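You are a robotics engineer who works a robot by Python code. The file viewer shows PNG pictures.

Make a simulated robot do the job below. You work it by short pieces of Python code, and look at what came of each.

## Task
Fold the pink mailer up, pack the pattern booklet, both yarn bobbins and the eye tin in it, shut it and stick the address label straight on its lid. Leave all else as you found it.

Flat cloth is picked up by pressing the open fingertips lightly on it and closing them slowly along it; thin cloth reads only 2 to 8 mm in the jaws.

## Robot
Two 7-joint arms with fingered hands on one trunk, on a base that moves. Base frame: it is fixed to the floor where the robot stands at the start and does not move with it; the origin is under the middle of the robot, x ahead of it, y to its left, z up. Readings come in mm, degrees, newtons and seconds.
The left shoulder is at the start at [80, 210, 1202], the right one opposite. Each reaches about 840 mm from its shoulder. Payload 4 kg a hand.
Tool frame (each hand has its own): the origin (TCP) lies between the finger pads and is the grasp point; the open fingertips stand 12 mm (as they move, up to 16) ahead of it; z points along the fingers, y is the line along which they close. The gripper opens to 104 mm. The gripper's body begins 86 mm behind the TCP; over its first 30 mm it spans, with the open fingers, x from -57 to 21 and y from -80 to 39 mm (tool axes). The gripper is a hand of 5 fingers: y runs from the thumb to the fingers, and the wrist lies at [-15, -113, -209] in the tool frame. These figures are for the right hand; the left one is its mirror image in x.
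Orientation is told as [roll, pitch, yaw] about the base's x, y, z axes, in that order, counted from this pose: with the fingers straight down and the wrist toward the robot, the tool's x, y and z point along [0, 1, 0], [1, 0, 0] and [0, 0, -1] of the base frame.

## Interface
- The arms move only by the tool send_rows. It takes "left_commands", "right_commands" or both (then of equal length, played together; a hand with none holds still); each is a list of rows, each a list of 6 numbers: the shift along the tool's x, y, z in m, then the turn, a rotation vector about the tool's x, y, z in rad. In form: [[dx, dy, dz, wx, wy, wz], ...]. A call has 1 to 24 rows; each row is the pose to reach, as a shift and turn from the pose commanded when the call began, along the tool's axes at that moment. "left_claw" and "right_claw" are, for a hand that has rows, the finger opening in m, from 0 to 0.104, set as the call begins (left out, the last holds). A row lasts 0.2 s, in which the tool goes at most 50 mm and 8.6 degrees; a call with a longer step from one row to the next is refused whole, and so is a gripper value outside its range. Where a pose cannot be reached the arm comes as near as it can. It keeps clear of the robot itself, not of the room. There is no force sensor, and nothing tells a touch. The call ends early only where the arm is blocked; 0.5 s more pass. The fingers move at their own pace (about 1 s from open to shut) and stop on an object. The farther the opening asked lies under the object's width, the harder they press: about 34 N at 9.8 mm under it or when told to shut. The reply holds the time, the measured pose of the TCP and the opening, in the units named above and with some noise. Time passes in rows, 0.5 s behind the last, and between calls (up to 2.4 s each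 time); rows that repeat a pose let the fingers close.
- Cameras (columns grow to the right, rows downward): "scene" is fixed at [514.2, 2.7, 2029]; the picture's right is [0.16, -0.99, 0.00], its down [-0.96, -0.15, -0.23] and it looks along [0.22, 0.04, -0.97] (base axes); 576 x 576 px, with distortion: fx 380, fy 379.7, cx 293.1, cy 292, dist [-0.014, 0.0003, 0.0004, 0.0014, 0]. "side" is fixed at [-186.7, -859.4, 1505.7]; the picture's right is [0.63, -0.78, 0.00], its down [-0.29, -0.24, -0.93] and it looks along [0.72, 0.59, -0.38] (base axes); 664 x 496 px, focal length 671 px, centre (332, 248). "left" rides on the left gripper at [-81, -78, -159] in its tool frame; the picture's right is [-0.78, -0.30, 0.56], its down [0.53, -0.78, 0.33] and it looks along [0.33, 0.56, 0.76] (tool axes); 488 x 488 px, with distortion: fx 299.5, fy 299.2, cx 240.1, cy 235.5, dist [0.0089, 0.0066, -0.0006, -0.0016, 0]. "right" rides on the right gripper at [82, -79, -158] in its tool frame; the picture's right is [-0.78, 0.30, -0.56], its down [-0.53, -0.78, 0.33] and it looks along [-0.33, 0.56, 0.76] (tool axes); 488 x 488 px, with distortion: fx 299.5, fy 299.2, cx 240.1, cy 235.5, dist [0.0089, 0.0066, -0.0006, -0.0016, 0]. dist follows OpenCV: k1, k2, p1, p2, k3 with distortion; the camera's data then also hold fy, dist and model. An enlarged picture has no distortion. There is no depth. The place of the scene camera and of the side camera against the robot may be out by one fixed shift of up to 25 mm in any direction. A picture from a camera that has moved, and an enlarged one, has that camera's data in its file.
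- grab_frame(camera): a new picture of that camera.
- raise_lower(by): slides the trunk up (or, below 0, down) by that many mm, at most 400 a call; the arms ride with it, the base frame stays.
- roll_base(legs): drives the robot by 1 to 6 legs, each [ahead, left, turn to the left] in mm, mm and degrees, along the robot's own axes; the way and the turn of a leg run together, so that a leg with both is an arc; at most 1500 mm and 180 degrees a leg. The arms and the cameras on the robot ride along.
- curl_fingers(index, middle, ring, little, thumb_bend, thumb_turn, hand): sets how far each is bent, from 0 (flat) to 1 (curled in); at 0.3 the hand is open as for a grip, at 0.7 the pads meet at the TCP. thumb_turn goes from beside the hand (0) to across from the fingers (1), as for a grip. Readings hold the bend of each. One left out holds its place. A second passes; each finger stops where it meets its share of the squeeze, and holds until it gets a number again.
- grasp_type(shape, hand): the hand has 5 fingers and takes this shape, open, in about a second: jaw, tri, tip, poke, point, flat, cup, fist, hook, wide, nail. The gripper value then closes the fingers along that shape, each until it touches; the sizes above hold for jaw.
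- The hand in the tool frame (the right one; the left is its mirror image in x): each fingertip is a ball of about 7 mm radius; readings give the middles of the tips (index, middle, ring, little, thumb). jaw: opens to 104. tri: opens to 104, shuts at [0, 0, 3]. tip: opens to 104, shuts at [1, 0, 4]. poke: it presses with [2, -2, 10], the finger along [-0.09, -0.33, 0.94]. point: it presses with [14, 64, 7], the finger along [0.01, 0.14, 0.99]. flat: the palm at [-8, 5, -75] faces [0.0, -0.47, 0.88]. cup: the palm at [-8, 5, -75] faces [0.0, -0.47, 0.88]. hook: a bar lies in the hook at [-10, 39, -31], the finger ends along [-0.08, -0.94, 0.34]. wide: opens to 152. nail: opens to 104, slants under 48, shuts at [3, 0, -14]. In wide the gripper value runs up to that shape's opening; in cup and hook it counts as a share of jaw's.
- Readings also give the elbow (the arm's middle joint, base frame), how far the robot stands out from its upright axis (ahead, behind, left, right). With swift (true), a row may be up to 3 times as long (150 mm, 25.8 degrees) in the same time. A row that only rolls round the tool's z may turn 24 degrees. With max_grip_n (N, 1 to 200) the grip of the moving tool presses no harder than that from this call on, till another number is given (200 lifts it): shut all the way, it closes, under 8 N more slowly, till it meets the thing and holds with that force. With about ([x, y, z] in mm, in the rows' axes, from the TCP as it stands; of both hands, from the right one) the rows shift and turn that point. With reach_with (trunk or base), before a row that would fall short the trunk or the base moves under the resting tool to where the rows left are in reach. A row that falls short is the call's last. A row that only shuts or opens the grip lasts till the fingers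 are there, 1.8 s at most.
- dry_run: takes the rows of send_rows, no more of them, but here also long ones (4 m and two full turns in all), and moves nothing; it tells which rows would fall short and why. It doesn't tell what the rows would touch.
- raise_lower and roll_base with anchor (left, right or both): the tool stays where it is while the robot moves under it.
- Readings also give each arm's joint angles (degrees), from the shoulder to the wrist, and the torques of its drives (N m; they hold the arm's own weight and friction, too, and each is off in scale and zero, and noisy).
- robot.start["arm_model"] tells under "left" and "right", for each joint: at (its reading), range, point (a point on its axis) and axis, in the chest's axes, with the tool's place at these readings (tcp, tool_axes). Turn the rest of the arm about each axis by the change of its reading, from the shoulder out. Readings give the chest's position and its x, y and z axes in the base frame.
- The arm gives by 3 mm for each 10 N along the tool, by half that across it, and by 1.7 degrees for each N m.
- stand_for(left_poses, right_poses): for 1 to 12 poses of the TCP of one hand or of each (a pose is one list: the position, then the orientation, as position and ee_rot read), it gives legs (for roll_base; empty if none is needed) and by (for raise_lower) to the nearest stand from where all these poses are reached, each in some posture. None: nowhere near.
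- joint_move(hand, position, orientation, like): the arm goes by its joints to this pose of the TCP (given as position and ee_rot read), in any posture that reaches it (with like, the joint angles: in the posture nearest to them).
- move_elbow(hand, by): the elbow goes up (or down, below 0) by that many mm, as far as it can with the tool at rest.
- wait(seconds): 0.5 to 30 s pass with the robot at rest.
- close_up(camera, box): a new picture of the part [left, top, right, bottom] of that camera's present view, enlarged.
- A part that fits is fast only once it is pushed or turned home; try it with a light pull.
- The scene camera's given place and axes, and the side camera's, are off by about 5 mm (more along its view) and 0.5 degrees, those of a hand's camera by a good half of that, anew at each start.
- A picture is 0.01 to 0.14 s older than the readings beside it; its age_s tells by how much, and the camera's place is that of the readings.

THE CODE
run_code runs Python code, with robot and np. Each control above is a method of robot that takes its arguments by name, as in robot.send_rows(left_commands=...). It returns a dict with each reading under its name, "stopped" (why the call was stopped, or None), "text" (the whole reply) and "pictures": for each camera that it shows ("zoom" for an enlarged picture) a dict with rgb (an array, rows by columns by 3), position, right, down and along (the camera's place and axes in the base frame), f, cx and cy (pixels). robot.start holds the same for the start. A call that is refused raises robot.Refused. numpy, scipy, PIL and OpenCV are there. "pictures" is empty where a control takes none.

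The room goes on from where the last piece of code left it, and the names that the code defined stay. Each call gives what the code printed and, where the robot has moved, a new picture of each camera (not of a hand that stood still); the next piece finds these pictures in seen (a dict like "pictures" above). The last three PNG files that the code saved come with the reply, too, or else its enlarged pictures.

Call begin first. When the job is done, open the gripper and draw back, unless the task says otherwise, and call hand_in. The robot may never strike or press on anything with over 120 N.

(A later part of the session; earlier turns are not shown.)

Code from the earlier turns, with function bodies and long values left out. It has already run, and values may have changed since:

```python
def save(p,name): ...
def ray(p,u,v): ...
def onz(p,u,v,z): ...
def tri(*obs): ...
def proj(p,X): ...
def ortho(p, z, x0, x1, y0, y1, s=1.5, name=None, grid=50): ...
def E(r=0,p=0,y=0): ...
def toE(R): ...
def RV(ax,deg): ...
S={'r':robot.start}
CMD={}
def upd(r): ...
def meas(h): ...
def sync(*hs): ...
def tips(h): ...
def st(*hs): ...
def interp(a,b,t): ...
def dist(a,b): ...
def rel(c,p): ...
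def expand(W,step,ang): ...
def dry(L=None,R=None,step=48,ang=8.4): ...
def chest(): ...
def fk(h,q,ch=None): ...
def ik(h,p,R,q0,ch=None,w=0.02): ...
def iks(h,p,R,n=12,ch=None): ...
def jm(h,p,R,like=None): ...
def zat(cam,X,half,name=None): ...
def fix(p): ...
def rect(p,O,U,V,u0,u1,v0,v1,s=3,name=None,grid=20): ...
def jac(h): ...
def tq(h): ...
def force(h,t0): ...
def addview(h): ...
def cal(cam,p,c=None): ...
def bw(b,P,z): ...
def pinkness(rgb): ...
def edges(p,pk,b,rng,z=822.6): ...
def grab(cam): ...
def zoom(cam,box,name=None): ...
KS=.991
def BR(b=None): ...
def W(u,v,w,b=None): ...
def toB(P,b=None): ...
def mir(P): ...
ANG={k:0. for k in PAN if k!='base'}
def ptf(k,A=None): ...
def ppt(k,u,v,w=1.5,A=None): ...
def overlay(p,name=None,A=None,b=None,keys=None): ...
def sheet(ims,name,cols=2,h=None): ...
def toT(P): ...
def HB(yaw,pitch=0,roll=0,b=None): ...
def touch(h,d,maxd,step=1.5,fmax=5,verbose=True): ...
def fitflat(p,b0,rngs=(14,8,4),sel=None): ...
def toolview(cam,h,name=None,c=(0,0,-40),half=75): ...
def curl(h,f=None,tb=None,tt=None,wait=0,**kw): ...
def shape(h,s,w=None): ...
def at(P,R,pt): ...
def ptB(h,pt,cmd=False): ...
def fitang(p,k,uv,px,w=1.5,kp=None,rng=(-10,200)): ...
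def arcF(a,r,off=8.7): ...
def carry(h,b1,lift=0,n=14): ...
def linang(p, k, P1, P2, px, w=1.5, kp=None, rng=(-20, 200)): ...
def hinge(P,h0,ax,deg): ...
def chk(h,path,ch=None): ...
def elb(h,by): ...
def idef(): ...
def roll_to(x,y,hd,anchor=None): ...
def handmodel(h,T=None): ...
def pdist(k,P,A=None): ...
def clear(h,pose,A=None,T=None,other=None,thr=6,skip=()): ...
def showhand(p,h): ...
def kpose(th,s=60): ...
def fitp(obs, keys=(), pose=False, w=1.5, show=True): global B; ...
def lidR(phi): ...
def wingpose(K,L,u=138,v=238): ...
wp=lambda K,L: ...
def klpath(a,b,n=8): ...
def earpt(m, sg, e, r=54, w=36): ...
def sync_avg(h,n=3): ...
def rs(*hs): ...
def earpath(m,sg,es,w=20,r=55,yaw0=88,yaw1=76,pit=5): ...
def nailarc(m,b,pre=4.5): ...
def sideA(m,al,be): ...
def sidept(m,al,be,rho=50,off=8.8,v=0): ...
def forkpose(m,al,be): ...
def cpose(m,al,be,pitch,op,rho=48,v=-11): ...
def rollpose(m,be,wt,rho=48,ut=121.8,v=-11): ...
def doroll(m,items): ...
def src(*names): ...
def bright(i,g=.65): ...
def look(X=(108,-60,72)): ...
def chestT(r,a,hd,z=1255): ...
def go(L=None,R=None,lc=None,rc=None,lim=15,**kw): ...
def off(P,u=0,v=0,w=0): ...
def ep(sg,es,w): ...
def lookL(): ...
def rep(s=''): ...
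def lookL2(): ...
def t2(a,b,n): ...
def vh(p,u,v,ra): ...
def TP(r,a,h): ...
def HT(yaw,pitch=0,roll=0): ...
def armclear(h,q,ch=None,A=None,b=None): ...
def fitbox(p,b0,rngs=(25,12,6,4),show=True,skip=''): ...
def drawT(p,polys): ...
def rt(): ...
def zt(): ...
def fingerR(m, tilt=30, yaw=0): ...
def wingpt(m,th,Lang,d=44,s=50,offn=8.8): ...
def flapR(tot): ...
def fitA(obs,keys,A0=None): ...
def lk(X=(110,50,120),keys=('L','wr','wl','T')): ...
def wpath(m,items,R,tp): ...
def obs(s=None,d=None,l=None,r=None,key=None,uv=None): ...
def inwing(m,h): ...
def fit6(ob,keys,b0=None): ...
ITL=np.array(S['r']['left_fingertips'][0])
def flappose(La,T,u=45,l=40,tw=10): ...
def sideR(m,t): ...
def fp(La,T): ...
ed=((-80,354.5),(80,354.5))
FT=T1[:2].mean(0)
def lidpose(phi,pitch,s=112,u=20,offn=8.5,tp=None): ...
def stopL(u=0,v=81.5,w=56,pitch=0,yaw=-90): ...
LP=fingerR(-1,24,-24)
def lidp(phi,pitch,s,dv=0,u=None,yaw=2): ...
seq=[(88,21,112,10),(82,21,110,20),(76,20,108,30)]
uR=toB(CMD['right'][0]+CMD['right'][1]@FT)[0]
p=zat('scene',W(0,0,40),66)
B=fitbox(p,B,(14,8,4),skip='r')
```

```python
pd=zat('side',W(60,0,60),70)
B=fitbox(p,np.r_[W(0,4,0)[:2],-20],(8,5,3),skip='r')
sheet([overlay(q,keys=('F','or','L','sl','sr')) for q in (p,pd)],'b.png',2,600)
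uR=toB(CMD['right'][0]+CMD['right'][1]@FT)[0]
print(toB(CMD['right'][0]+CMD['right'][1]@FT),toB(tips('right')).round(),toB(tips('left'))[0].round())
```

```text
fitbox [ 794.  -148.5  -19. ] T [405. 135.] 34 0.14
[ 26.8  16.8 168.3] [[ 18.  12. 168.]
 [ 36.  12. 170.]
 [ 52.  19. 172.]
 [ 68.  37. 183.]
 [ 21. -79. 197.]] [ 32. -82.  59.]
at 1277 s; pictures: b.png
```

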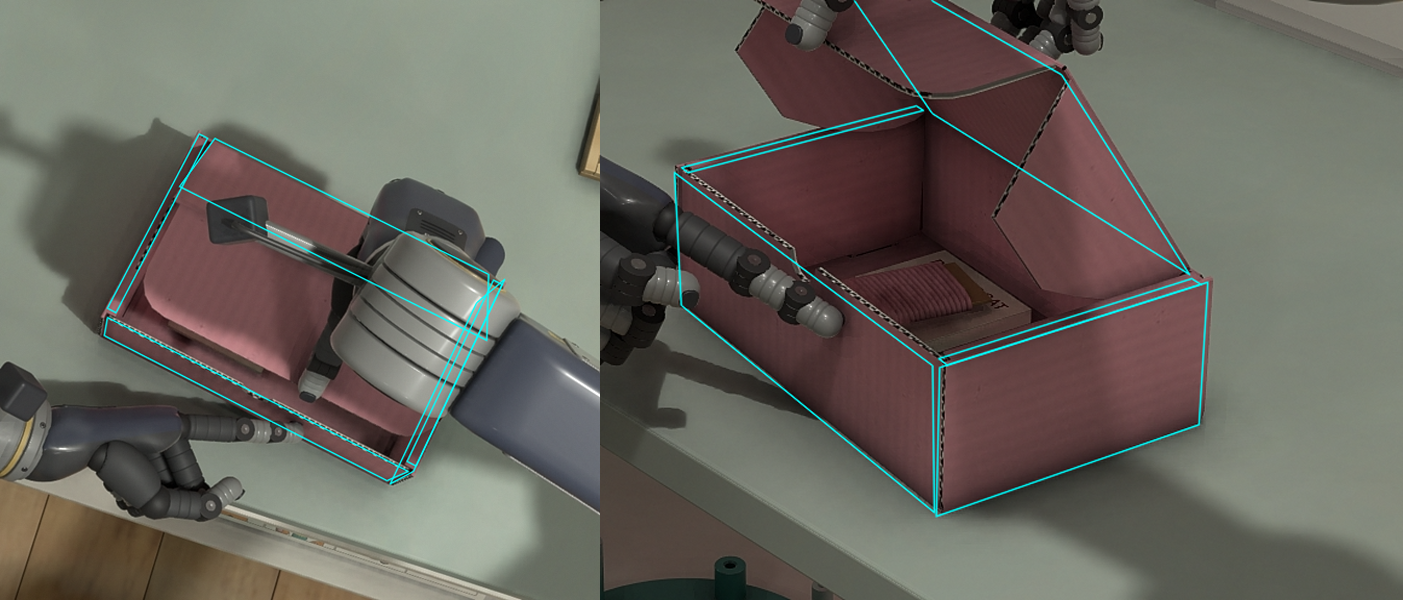

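```python
B[:2]=W(0,1.5,0)[:2]; ANG['F']=89.5
go(R=[off(lidp(phi,pi_,s_,yaw=y_),v=dv) for phi,pi_,s_,y_,dv in [(52,13,108,1,1),(48,13,107,0,2),(43,13,106,0,2)]],step=4)
p=zat('scene',W(0,0,40),66); b=fitbox(p,B,(14,8,4),skip='r')
ANG['L']=45.5
lk((0,0,110),('F','L','T'))
print(S['r']['right_fingertips'],S['r']['left_fingertips'][0]); print(toB(tips('right')).round())
```

```text
right pos [ 759.7 -162.9  984.5] rot [ -0.3  12.8 -18.7] err [ 0.1 -0.9  0.4] aerr [-0.3 -0.1  0.4] w 68.1 q [ 18.  81. -87.  95.  57. -92.  86.]
fitbox [ 792.  -146.6  -18.6] T [403. 133.] 33 0.13
[[5.1, 32.5, 4.3], [-11.4, 29.5, 4.2], [-27.4, 33.7, 0.2], [-43.2, 48.0, -15.3], [-6.5, -49.4, 3.5]] [-10.3, 96.7, -25.1]
[[ 20.   1. 153.]
 [ 36.  -1. 154.]
 [ 52.   4. 157.]
 [ 68.  21. 169.]
 [ 32. -78. 172.]]
at 1278 s; pictures: scene, right, left, side, a.png
```

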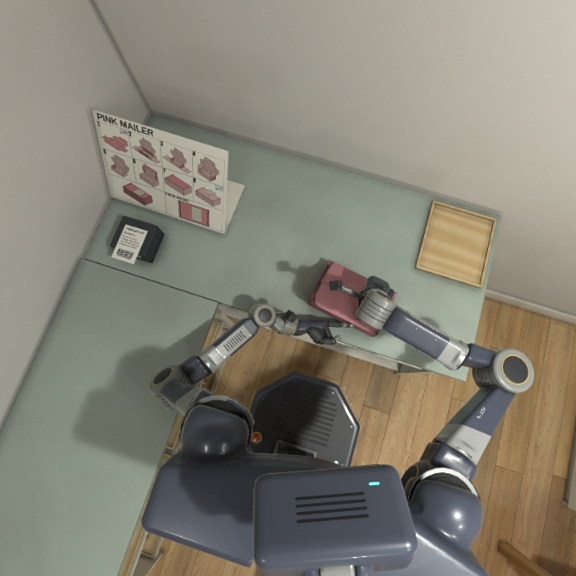

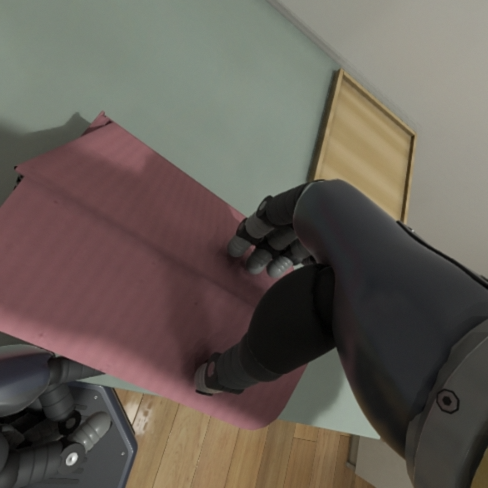

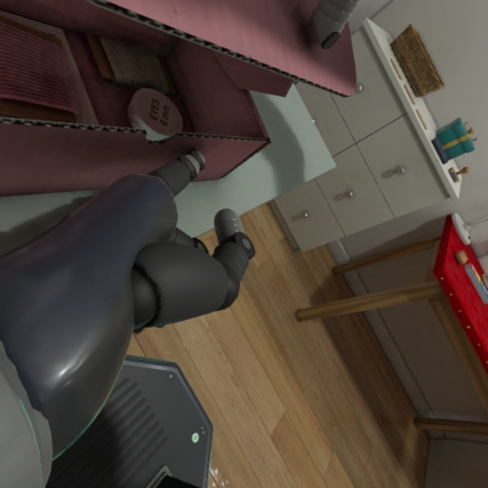

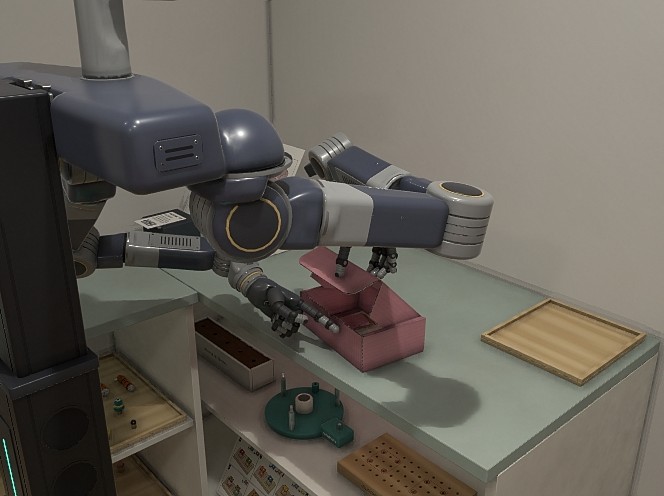

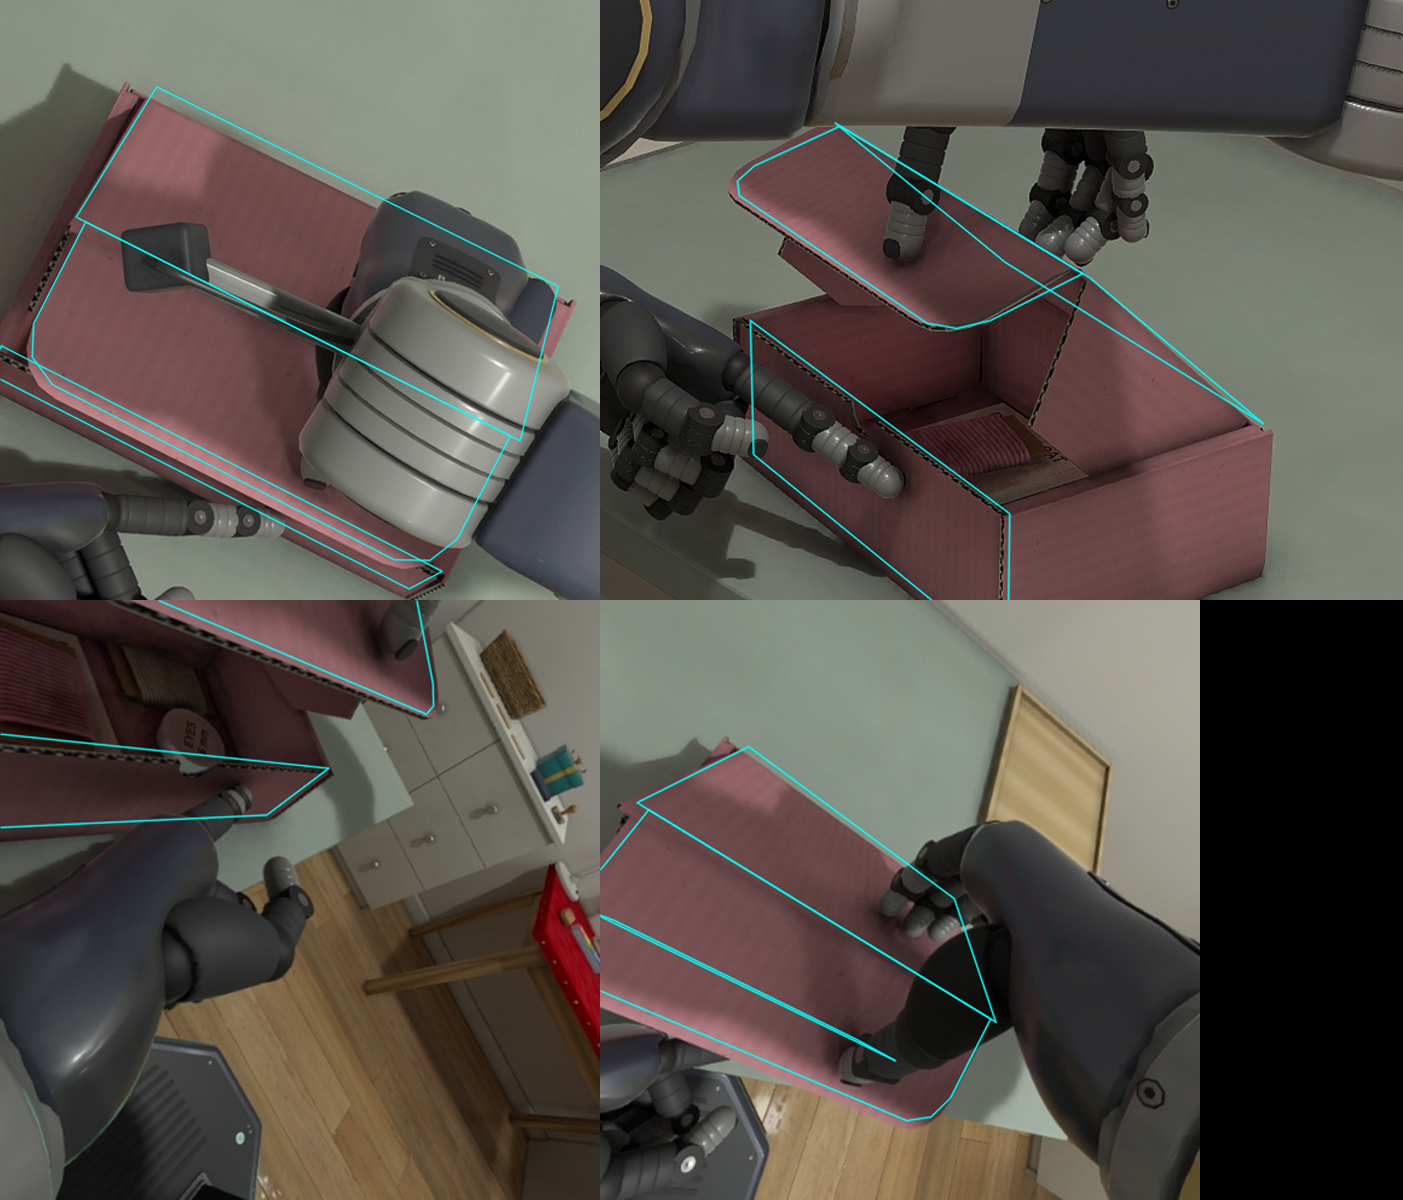

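```python
B=b.copy()
go(L=[at(W(20,-100,58),LP,ITL),at(W(-60,-118,62),LP,ITL),at(W(-190,-115,100),LP,ITL)],step=20)
print(S['r']['right_fingertips'])
shape('left','jaw',80); print(S['r']['right_fingertips'])
TS=np.array(S['r']['left_fingertips'])
def stopL(u=20,v=81.5,w=54,pitch=0,yaw=-86): return at(W(u,v,w),HB(yaw,pitch),[-3,0,3])
path=[(W(-230,-40,150),HB(-60,-35)),(W(-200,70,130),HB(-80,-10)),stopL(-60,125,90),stopL(20,105,54),stopL()]
for P in path: print(clear('left',P,other=CMD['right'],thr=12), toB(P[0]+TS[[0,4]]@P[1].T).round(1).tolist())
chk('left',path)
p=zat('scene',W(0,0,40),66); b=fitbox(p,B,(14,8,4),skip='r')
```

```text
left pos [664.1 120.3 932.8] rot [-74.3  18.2 -40.9] err [ 0.7  0.9 -0.3] aerr [-0.2  0.1 -0. ] w 49.5 q [ 88.  55. -96.  77. 123. -89.  -8.]
[[5.1, 32.5, 4.3], [-11.5, 32.9, 4.8], [-27.4, 33.7, 0.2], [-43.2, 48.0, -15.3], [-5.5, -61.6, -0.2]]
left jaw [[-6.2, 46.3, 4.2], [10.6, 46.8, 3.5], [27.5, 48.0, -0.1], [42.4, 48.8, -14.8], [0.2, -47.7, 3.3]]
[[5.4, 33.9, 5.0], [-9.7, 32.6, 3.1], [-27.4, 33.7, 0.2], [-43.2, 48.0, -15.3], [-3.8, -55.9, 2.1]]
 [[-192.0, -25.2, 173.1], [-262.3, -58.4, 119.9]]
 [[-153.3, 71.9, 133.9], [-245.7, 62.1, 118.5]]
 [[-13.6, 125.0, 88.8], [-107.8, 124.9, 89.7]]
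 [[66.4, 105.0, 52.8], [-27.8, 104.9, 53.7]]
K:thumb -2, L:thumb -2 [[66.4, 81.5, 52.8], [-27.8, 81.4, 53.7]]
left [ 64.  44. -57.  73. 107. -84. -79.] e 0.0 mg 31 elbow [-331. -413.  194.]
left [ 27.  71. -60.  33. 102. -89. -90.] e 0.0 mg 26 elbow [-316. -240.  309.]
left [ -5.  78. -21.   3.  59. -82. -96.] e 0.5 mg 1 elbow [-163. -164.  334.]
left [ -8.  69. -42.  17.  76. -75. -84.] e 0.1 mg 15 elbow [-155. -178.  294.]
left [ -0.  65. -55.  32.  84. -74. -76.] e 0.0 mg 30 elbow [-193. -192.  278.]
fitbox [ 785.  -142.4  -20.8] T [400. 126.] 36 0.08
at 1285 s; pictures: scene, left, side, 1769_zoom.png
```

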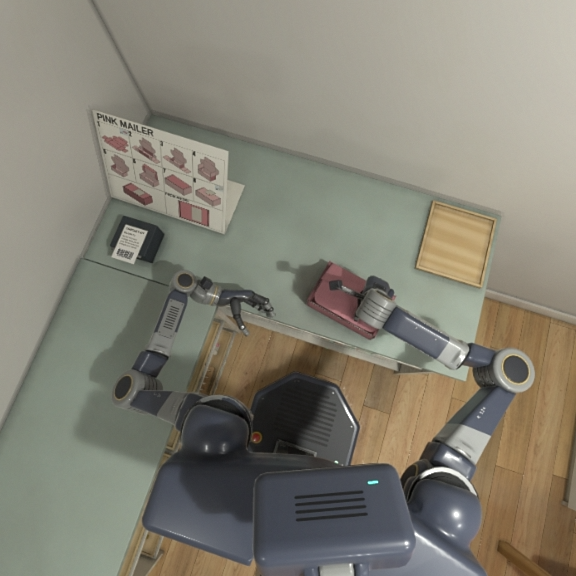

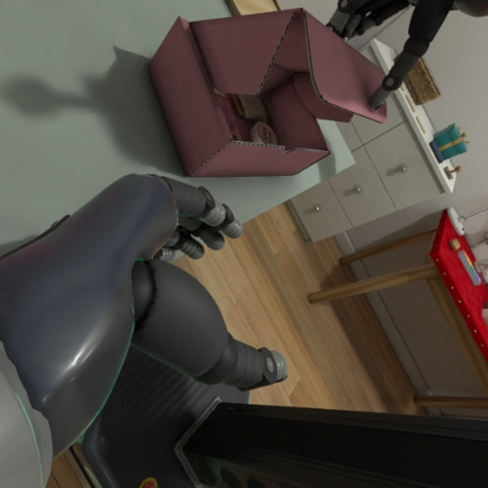

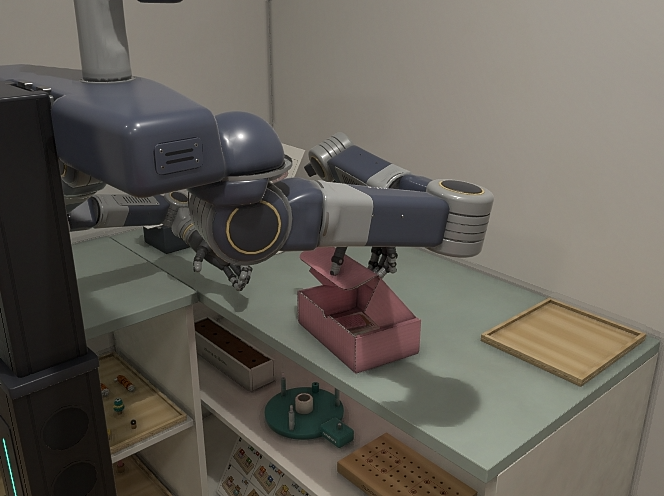

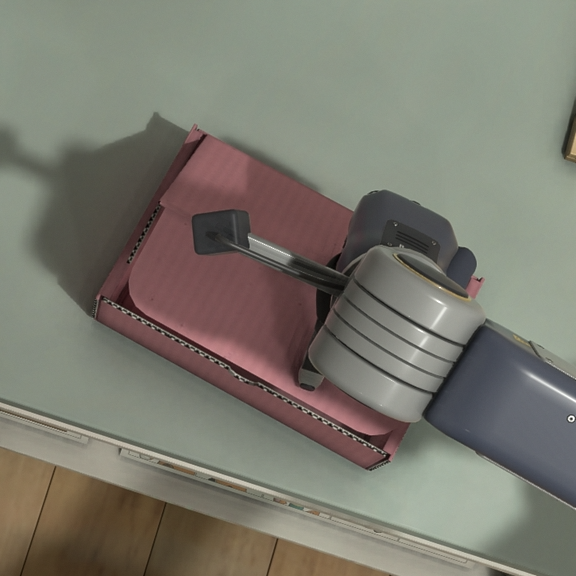

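```python
go(rc=52,hold=3); print(S['r']['right_fingertips'])
upd(robot.wait(seconds=.5)); print(S['r']['right_fingertips'])
p=zat('scene',W(0,0,40),66); B=fitbox(p,b,(14,8,4),skip='r')
print(toB(tips('right')).round())
ANG['L']=43
lk((0,0,110),('F','L','T'))
```

```text
right pos [ 759.9 -160.9  985.1] rot [ -0.3  12.9 -18.8] err [0.3 1.1 1. ] aerr [-0.3  0.   0.3] w 53.0 q [ 18.  82. -87.  95.  58. -92.  86.]
[[5.8, 24.2, 4.0], [-11.0, 26.2, 4.3], [-27.3, 20.7, -0.7], [-43.1, 24.0, -12.4], [-2.9, -42.5, 3.7]]
[[6.1, 20.5, 4.5], [-11.6, 23.2, 4.2], [-27.8, 17.5, -0.5], [-43.1, 18.6, -12.5], [-3.3, -40.1, 3.5]]
fitbox [ 785.  -142.4  -20.8] T [400. 126.] 36 0.08
[[ 20.   2. 157.]
 [ 37.   5. 156.]
 [ 53.   1. 162.]
 [ 69.   5. 174.]
 [ 31. -57. 171.]]
at 1287 s; pictures: scene, right, side, a.png
```

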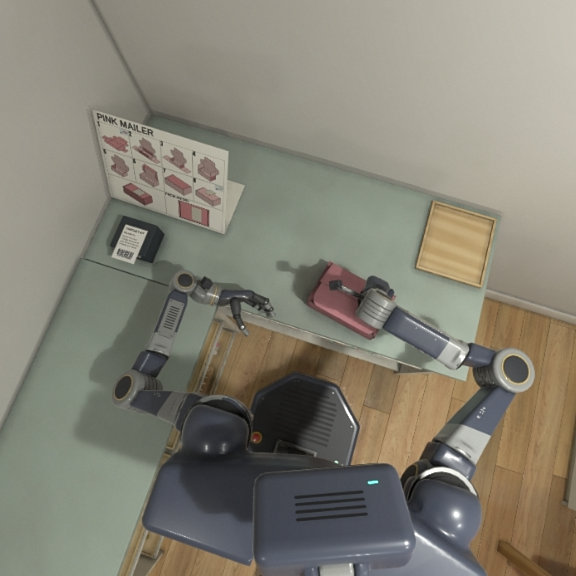

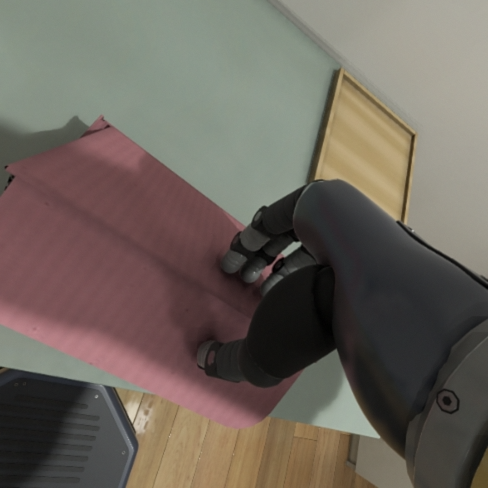

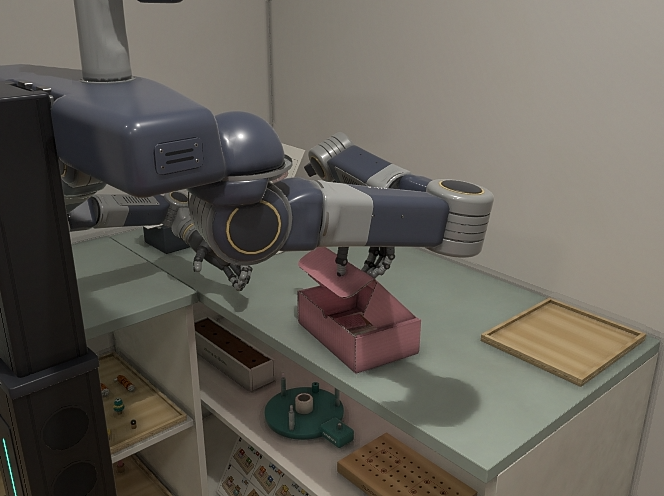

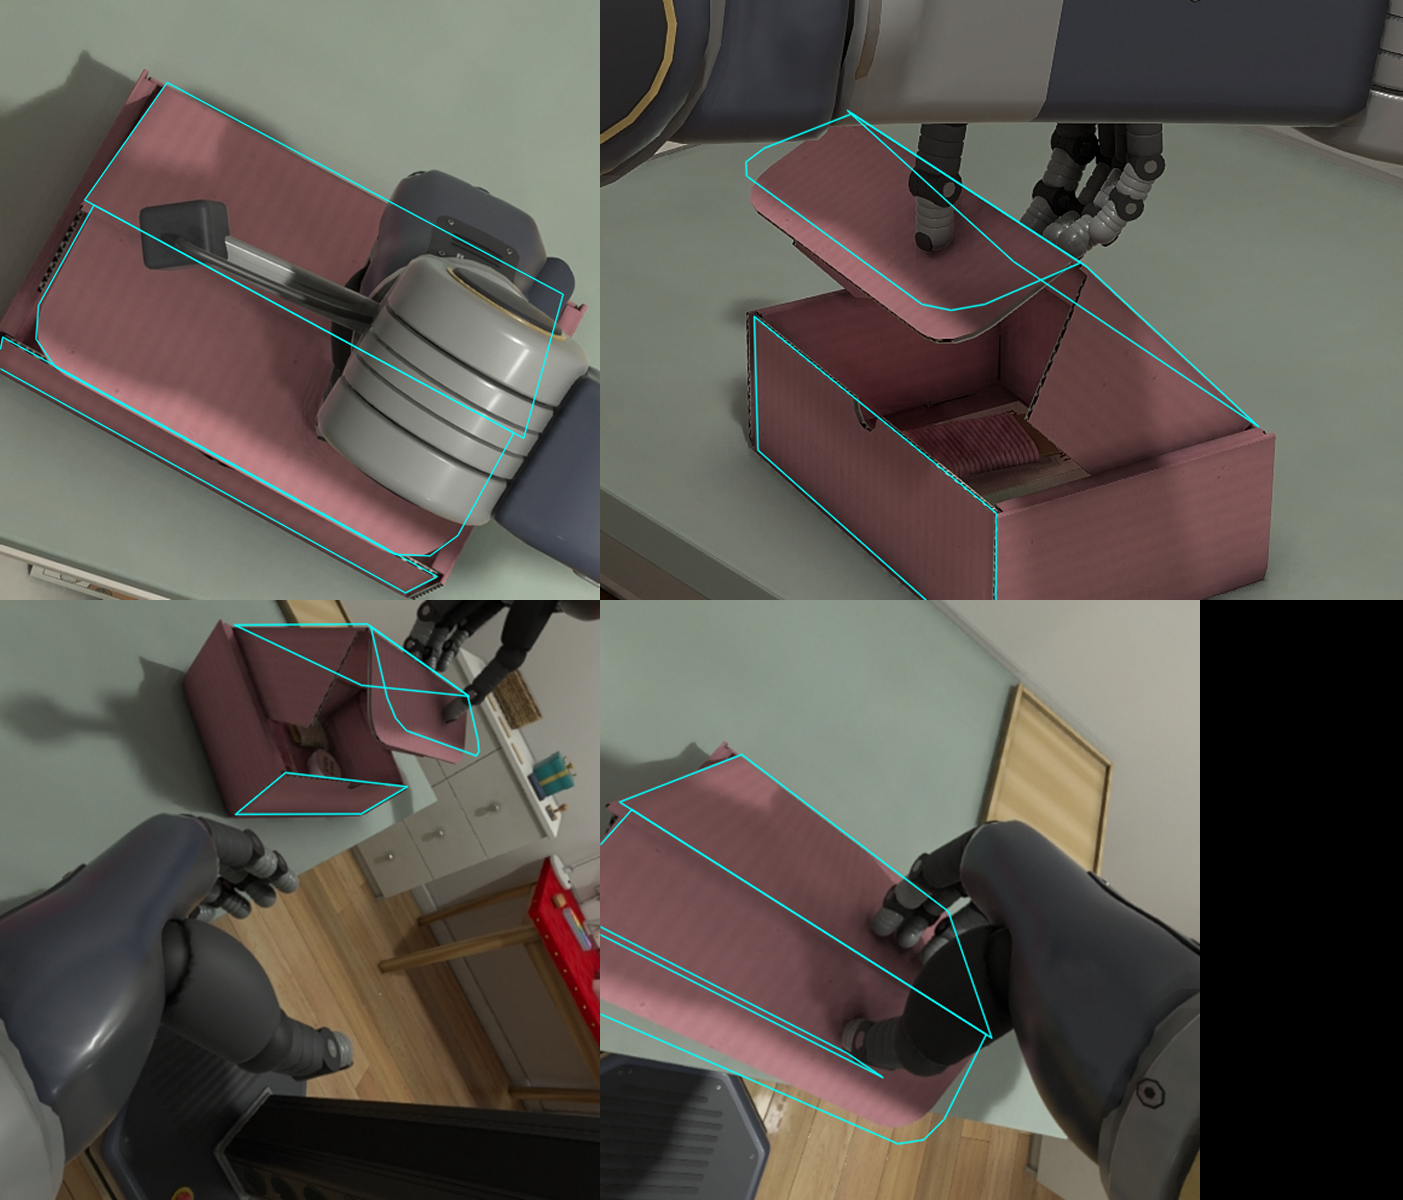

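```python
ANG['L']=44; ANG['T']=68
path=[(W(-230,-40,150),HB(-55,-35)),(W(-205,40,120),HB(-72,-15)),stopL(-170,92,70,yaw=-80),stopL(-60,99,56,yaw=-83),stopL(22,99,54),stopL(22,86,54)]
for P in path: print(clear('left',P,other=CMD['right'],thr=12), toB(P[0]+TS[[0,4]]@P[1].T).round(1).tolist())
chk('left',path)
go(L=path[:-1],step=20); rs('left')
print(toB(tips('left')).round(),toB(tips('right')).round())
lk((0,30,90),('F','L','T','K'))
```

```text
[[-193.4, -21.9, 173.1], [-260.6, -61.2, 119.9]]
 [[-159.5, 48.3, 127.9], [-248.1, 26.2, 104.5]]
 [[-123.8, 96.9, 68.8], [-217.5, 86.9, 69.7]]
 [[-13.7, 101.5, 54.8], [-107.7, 96.4, 55.7]]
 [[68.4, 99.0, 52.8], [-25.8, 98.9, 53.7]]
K:thumb 2, L:thumb 2 [[68.4, 86.0, 52.8], [-25.8, 85.9, 53.7]]
left [ 65.  42. -55.  75. 104. -83. -77.] e 0.0 mg 32 elbow [-305. -422.  187.]
left [ 38.  64. -62.  48. 104. -84. -84.] e 0.0 mg 31 elbow [-330. -294.  276.]
left [ 15.  70. -55.  22.  88. -84. -93.] e 0.0 mg 20 elbow [-255. -208.  304.]
left [  5.  67. -54.  27.  86. -78. -85.] e 0.0 mg 25 elbow [-211. -195.  288.]
left [ -5.  67. -50.  24.  82. -76. -82.] e 0.0 mg 22 elbow [-164. -182.  286.]
left [ -1.  65. -55.  32.  85. -75. -78.] e 0.0 mg 30 elbow [-183. -190.  279.]
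left pos [ 872.6 -199.7  876.5] rot [  -0.3   -0.1 -106.9] err [-0.  -0.7 -0.2] aerr [-0.   0.3 -0.1] w 79.7 q [ -1.  72. -77.  26. 107. -70. -81.]
left pos [ 872.8 -197.9  877. ] rot [  -0.3   -0.1 -106.8] err [0.2 1.1 0.3] aerr [-0.   0.3  0. ] w 79.7 q [ -1.  72. -77.  27. 107. -70. -81.]
[[ 69. 100.  54.]
 [ 67. 116.  54.]
 [ 67. 133.  57.]
 [ 66. 148.  72.]
 [-27.  99.  54.]] [[ 21.  -1. 157.]
 [ 39.   1. 156.]
 [ 54.  -4. 162.]
 [ 70.   3. 172.]
 [ 30. -55. 170.]]
at 1296 s; pictures: scene, right, left, side, a.png
```

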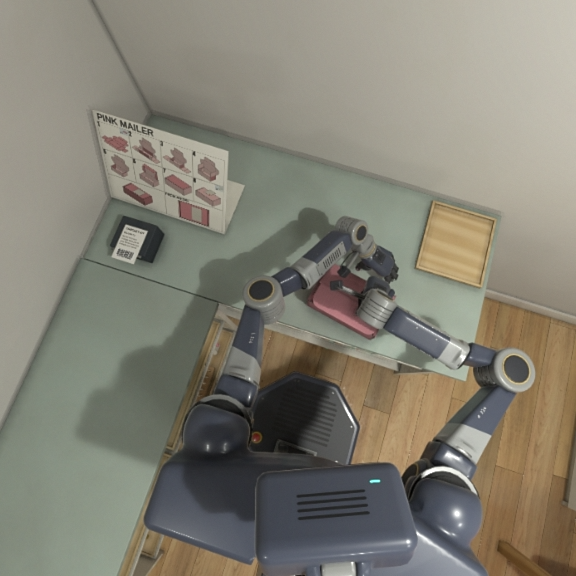

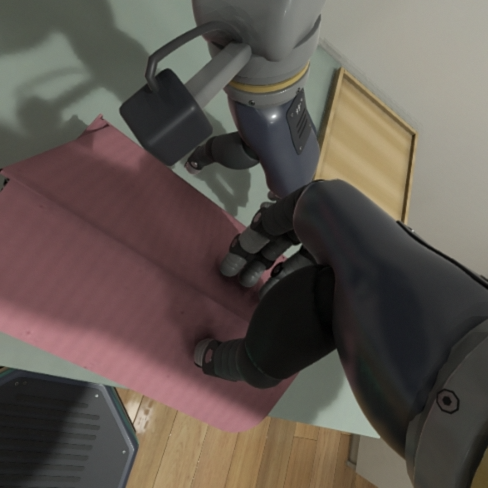

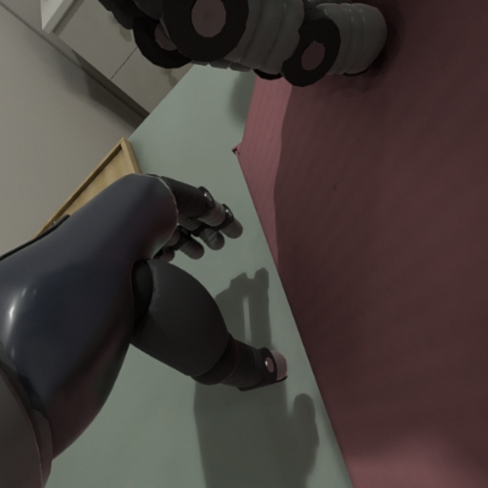

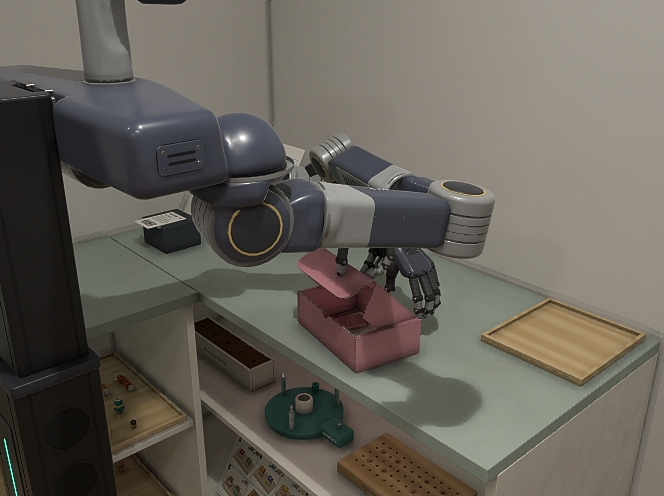

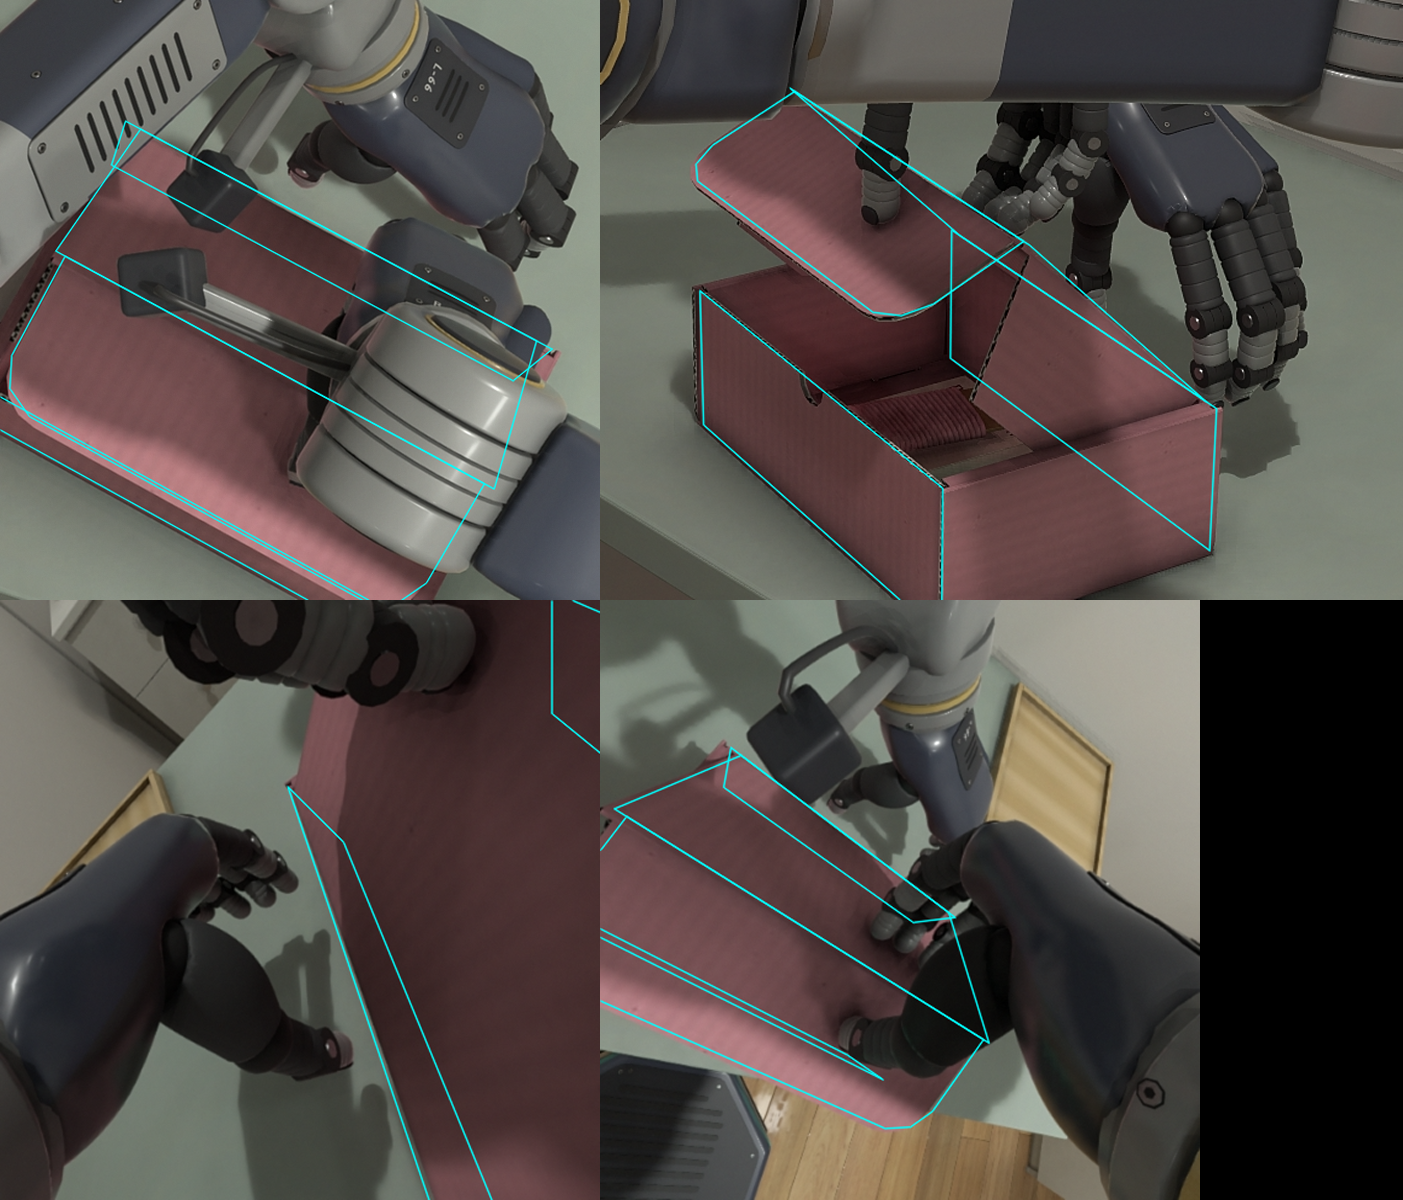

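```python
go(L=stopL(22,84,54),step=5)
def lidvw(phi,s,n): 
    a=np.radians(phi); H=ppt('L',0,146,1.5)[1:]; return H+s*np.array([-np.cos(a),np.sin(a)])+n*np.array([np.sin(a),np.cos(a)])
def flapvw(phi,T,l,n):
    a=np.radians(phi-T); return lidvw(phi,140.5*KS,0)+l*np.array([-np.cos(a),np.sin(a)])+n*np.array([np.sin(a),np.cos(a)])
def inflap(X,phi,T):
    a=np.radians(phi-T); d=np.array(X)-lidvw(phi,140.5*KS,0); return np.array([d@[-np.cos(a),np.sin(a)],d@[np.sin(a),np.cos(a)]])
def Cpose(phi,T,l,u=28,Tp=None):
    Tp=np.array(S['r']['right_fingertips']) if Tp is None else Tp
    th=Tp[4]; f=Tp[:2].mean(0); d=np.linalg.norm((f-th)[1:]); H=flapvw(phi,T,l,8.5)
    ss=np.linspace(50,139,400); D=[np.linalg.norm(lidvw(phi,s,8.5)-H) for s in ss]; s=ss[np.argmin(abs(np.array(D)-d))]; F=lidvw(phi,s,8.5)
    pit=-np.degrees(np.arctan2((F-H)[1],(F-H)[0]))-np.degrees(np.arctan2((f-th)[2],(f-th)[1]))
    return at(W(u,*H),HB(0,pit),th),round(pit,1),round(s)
tp=toB(tips('right')); print(S['r']['right_fingertips'],inflap(tp[4,1:],45.5,68))
for phi,T in [(45.5,68),(43,76),(40,84),(37,92),(34,100),(32,105),(29,105),(24,105)]:
    P,pit,s=Cpose(phi,T,30); print(phi,T,pit,s,toB(P[0]).round(1),flapvw(phi,T,67.4,1.5).round(1),clear('right',P,{**ANG,'L':89.5-phi,'T':T},other=CMD['left'],thr=5))
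print(toB(CMD['right'][0]))
chk('right',[Cpose(phi,T,30)[0] for phi,T in [(43,76),(37,92),(32,105),(24,105)]])
```

```text
left pos [ 859.8 -193.4  875.3] rot [  -0.2   -0.1 -106.8] err [ 1.2  0.3 -1.4] aerr [-0.   0.2  0. ] w 79.7 q [  3.  70. -78.  35. 105. -69. -77.]
[[6.5, 16.8, 3.5], [-11.3, 18.3, 4.5], [-26.8, 12.4, -0.3], [-42.8, 15.5, -11.9], [-0.5, -38.8, 3.4]] [28.1  7.4]
45.5 68 8.9 113 [ 27.5 -18.5 167.4] [-89.2 149.2] L:idx -0, T:thumb -0
43 76 3.2 111 [ 27.5 -21.5 161.3] [-88.  133.8] L:idx -0, T:thumb -0
40 84 -2.2 109 [ 27.5 -24.3 154. ] [-85.  118.1] L:ring -1, T:thumb -0
37 92 -7.1 106 [ 27.5 -26.1 146.6] [-79.9 103.8] L:ring -1, T:thumb -0
34 100 -11.1 102 [ 27.5 -26.8 139.1] [-73.   91.2] L:ring -1, T:thumb -0
32 105 -13.4 100 [ 27.5 -26.8 134.2] [-68.   84.1] L:ring -1, T:thumb -0
29 105 -16.4 100 [ 27.5 -29.8 129. ] [-68.3  76.8] L:ring -1, T:thumb -0
24 105 -21.4 100 [ 27.5 -34.2 120. ] [-68.   64.6] L:ring -1, T:thumb -0
[ 27.3 -16.9 164.4]
right [ 15.  89. -97. 102.  54. -89. 101.] e 0.0 mg 26 elbow [334. -58. 410.]
right [  13.   85. -103.  106.   40.  -94.  110.] e 0.0 mg 21 elbow [319. -57. 392.]
right [  11.   80. -105.  107.   29.  -99.  112.] e 0.0 mg 16 elbow [311. -60. 364.]
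right [  14.   49.  -95.  107.  -10. -106.   90.] e 0.1 mg 9 elbow [ 325. -130.  219.]
at 1297 s; pictures: scene, left, side
```

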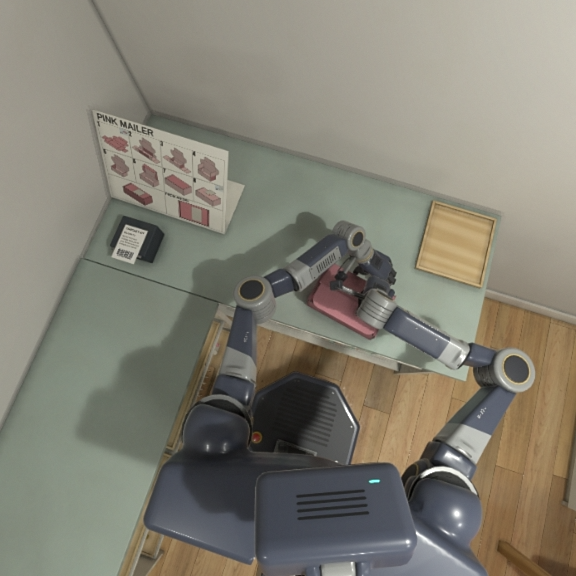

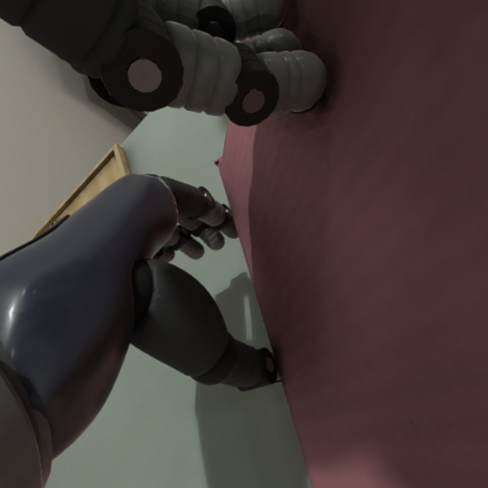

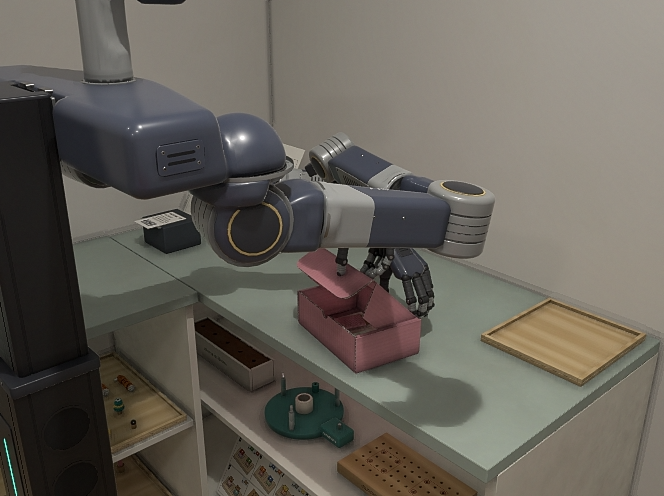

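```python
go(R=[Cpose(phi,T,29)[0] for phi,T in [(43,76),(41,82),(39,88)]],step=3,ang=2.5)
print(S['r']['right_fingertips'],S['r']['left_fingertips']); tp=toB(tips('right')); print(tp.round())
ANG['L']=50.5; ANG['T']=88
lk((30,-30,100),('F','L','T','K'))
```

```text
right pos [ 752.6 -158.1  972.4] rot [  0.1  -2.7 -20.9] err [-0.4  1.6  1.7] aerr [ 0.2  0.2 -0.1] w 52.4 q [ 15.  82. -96. 105.  42. -96. 103.]
[[6.4, 33.0, 3.6], [-11.9, 33.2, 4.3], [-26.2, 34.8, -0.2], [-41.8, 36.6, -11.1], [-0.2, -35.4, 3.1]] [[-5.2, 47.6, 3.7], [10.6, 46.8, 3.5], [27.5, 48.0, -0.1], [42.4, 48.8, -14.8], [0.8, -47.7, 2.7]]
[[ 20.   8. 151.]
 [ 38.   9. 150.]
 [ 52.  10. 154.]
 [ 68.  11. 165.]
 [ 26. -60. 148.]]
at 1299 s; pictures: scene, right, side, a.png
```

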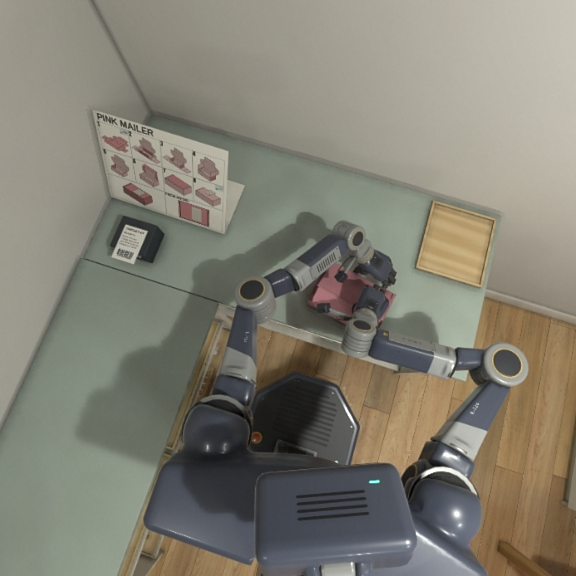

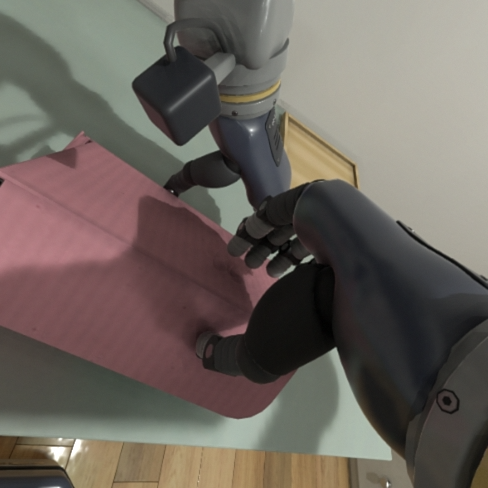

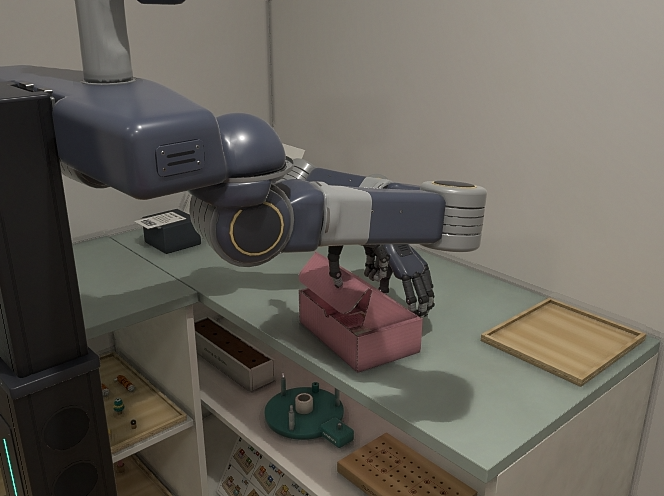

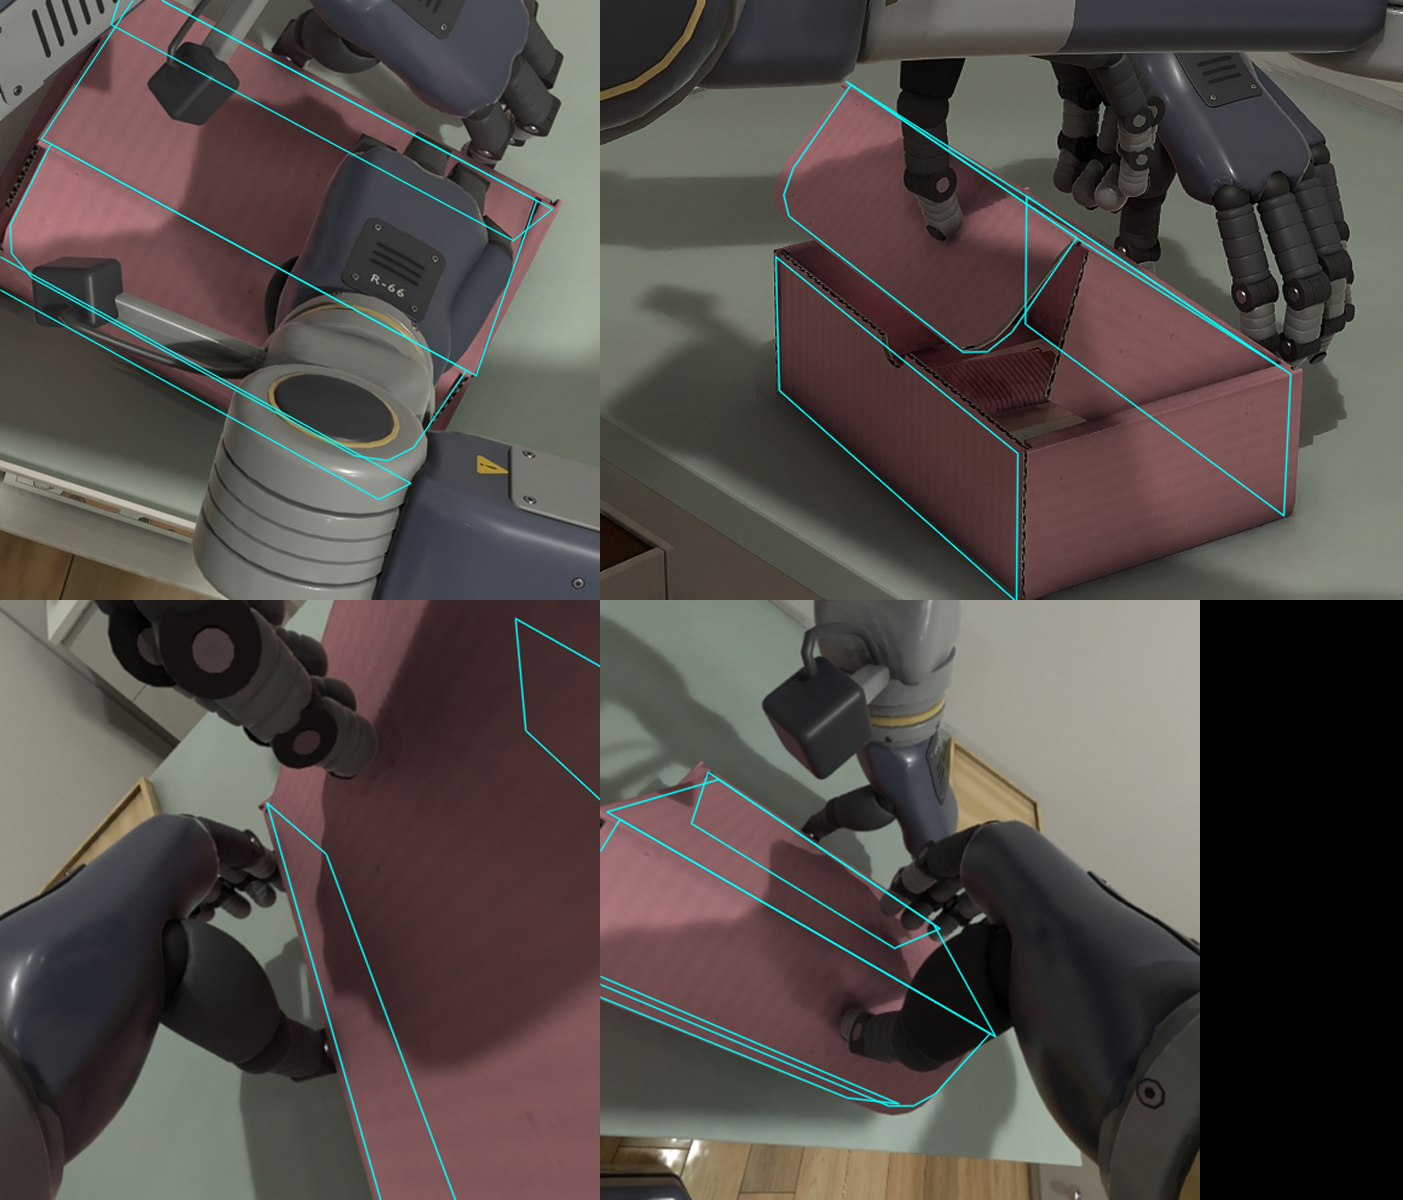

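```python
o=obs(d=(1026,447),key='F',uv=(111.5,-146.5))+obs(d=(779,253),key='F',uv=(-111.5,-146.5))+obs(d=(1296,367),s=(556,202),l=(263,805),key='K',uv=(111.5,146))+obs(r=(701,764),key='K',uv=(-111.5,146))
o+=obs(d=(1084,240),key='L',uv=(103.5,286.5))+obs(r=(601,817),d=(842,84),key='L',uv=(-103.5,286.5))+obs(d=(900,302),r=(700,1040),key='T',uv=ed)+obs(d=(820,242),r=(850,1100),key='T',uv=ed)
fitp(o,('L','T'),pose=True)
tp=toB(tips('right')); phi=89.5-ANG['L']; print(phi,inflap(tp[4,1:],phi,ANG['T']),toB(tips('left'))[[0,4]].round(1))
for phi,T in [(phi,ANG['T']),(37,92),(34,100),(32,106),(29,106),(24,105)]:
    P,pit,s=Cpose(phi,T,28,u=26); print(phi,T,pit,s,toB(P[0]).round(1),flapvw(phi,T,67.4,1.5).round(1),clear('right',P,{**ANG,'L':89.5-phi,'T':T},other=CMD['left'],thr=5))
print(toB(CMD['right'][0]),toB(meas('right')[0]))
```

```text
{'L': 51.5, 'T': 79.2} [ 787.9 -141.9  -20.1] res [-1.3  2.5 -2.   1.8 -5.  -3.1 -1.6  2.  -0.6  3.2  3.4  3.7  1.   2.8  1.9  0.2  1.4 -3.3 -1.2 -0.6 -0.7  0.5]
38.01867984120372 [26.3  6.8] [[ 71.3  82.8  52.5]
 [-24.2  83.5  53.1]]
38.01867984120372 79.1641268684939 7.2 93 [ 25.8 -29.6 146.7] [-90.2 116.9] L:mid -1, T:thumb -1
37 92 3.8 89 [ 25.8 -27.5 140.8] [-79.9 103.8] L:mid -1, T:thumb -0
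34 100 0.0 85 [ 25.8 -28.  133.1] [-73.   91.2] L:mid -1, T:thumb -0
32 106 -2.2 83 [ 25.8 -27.5 128. ] [-66.9  83.7] L:mid -1, T:thumb -0
29 106 -5.2 83 [ 25.8 -30.2 122.7] [-67.2  76.5] L:mid -1, T:thumb -0
24 105 -10.1 83 [ 25.8 -34.5 113.9] [-68.   64.6] L:mid -1, T:thumb -1
[ 28.7 -26.7 151. ] [ 27.3 -27.6 152.7]
at 1299 s; pictures: none, as the robot has not moved
```

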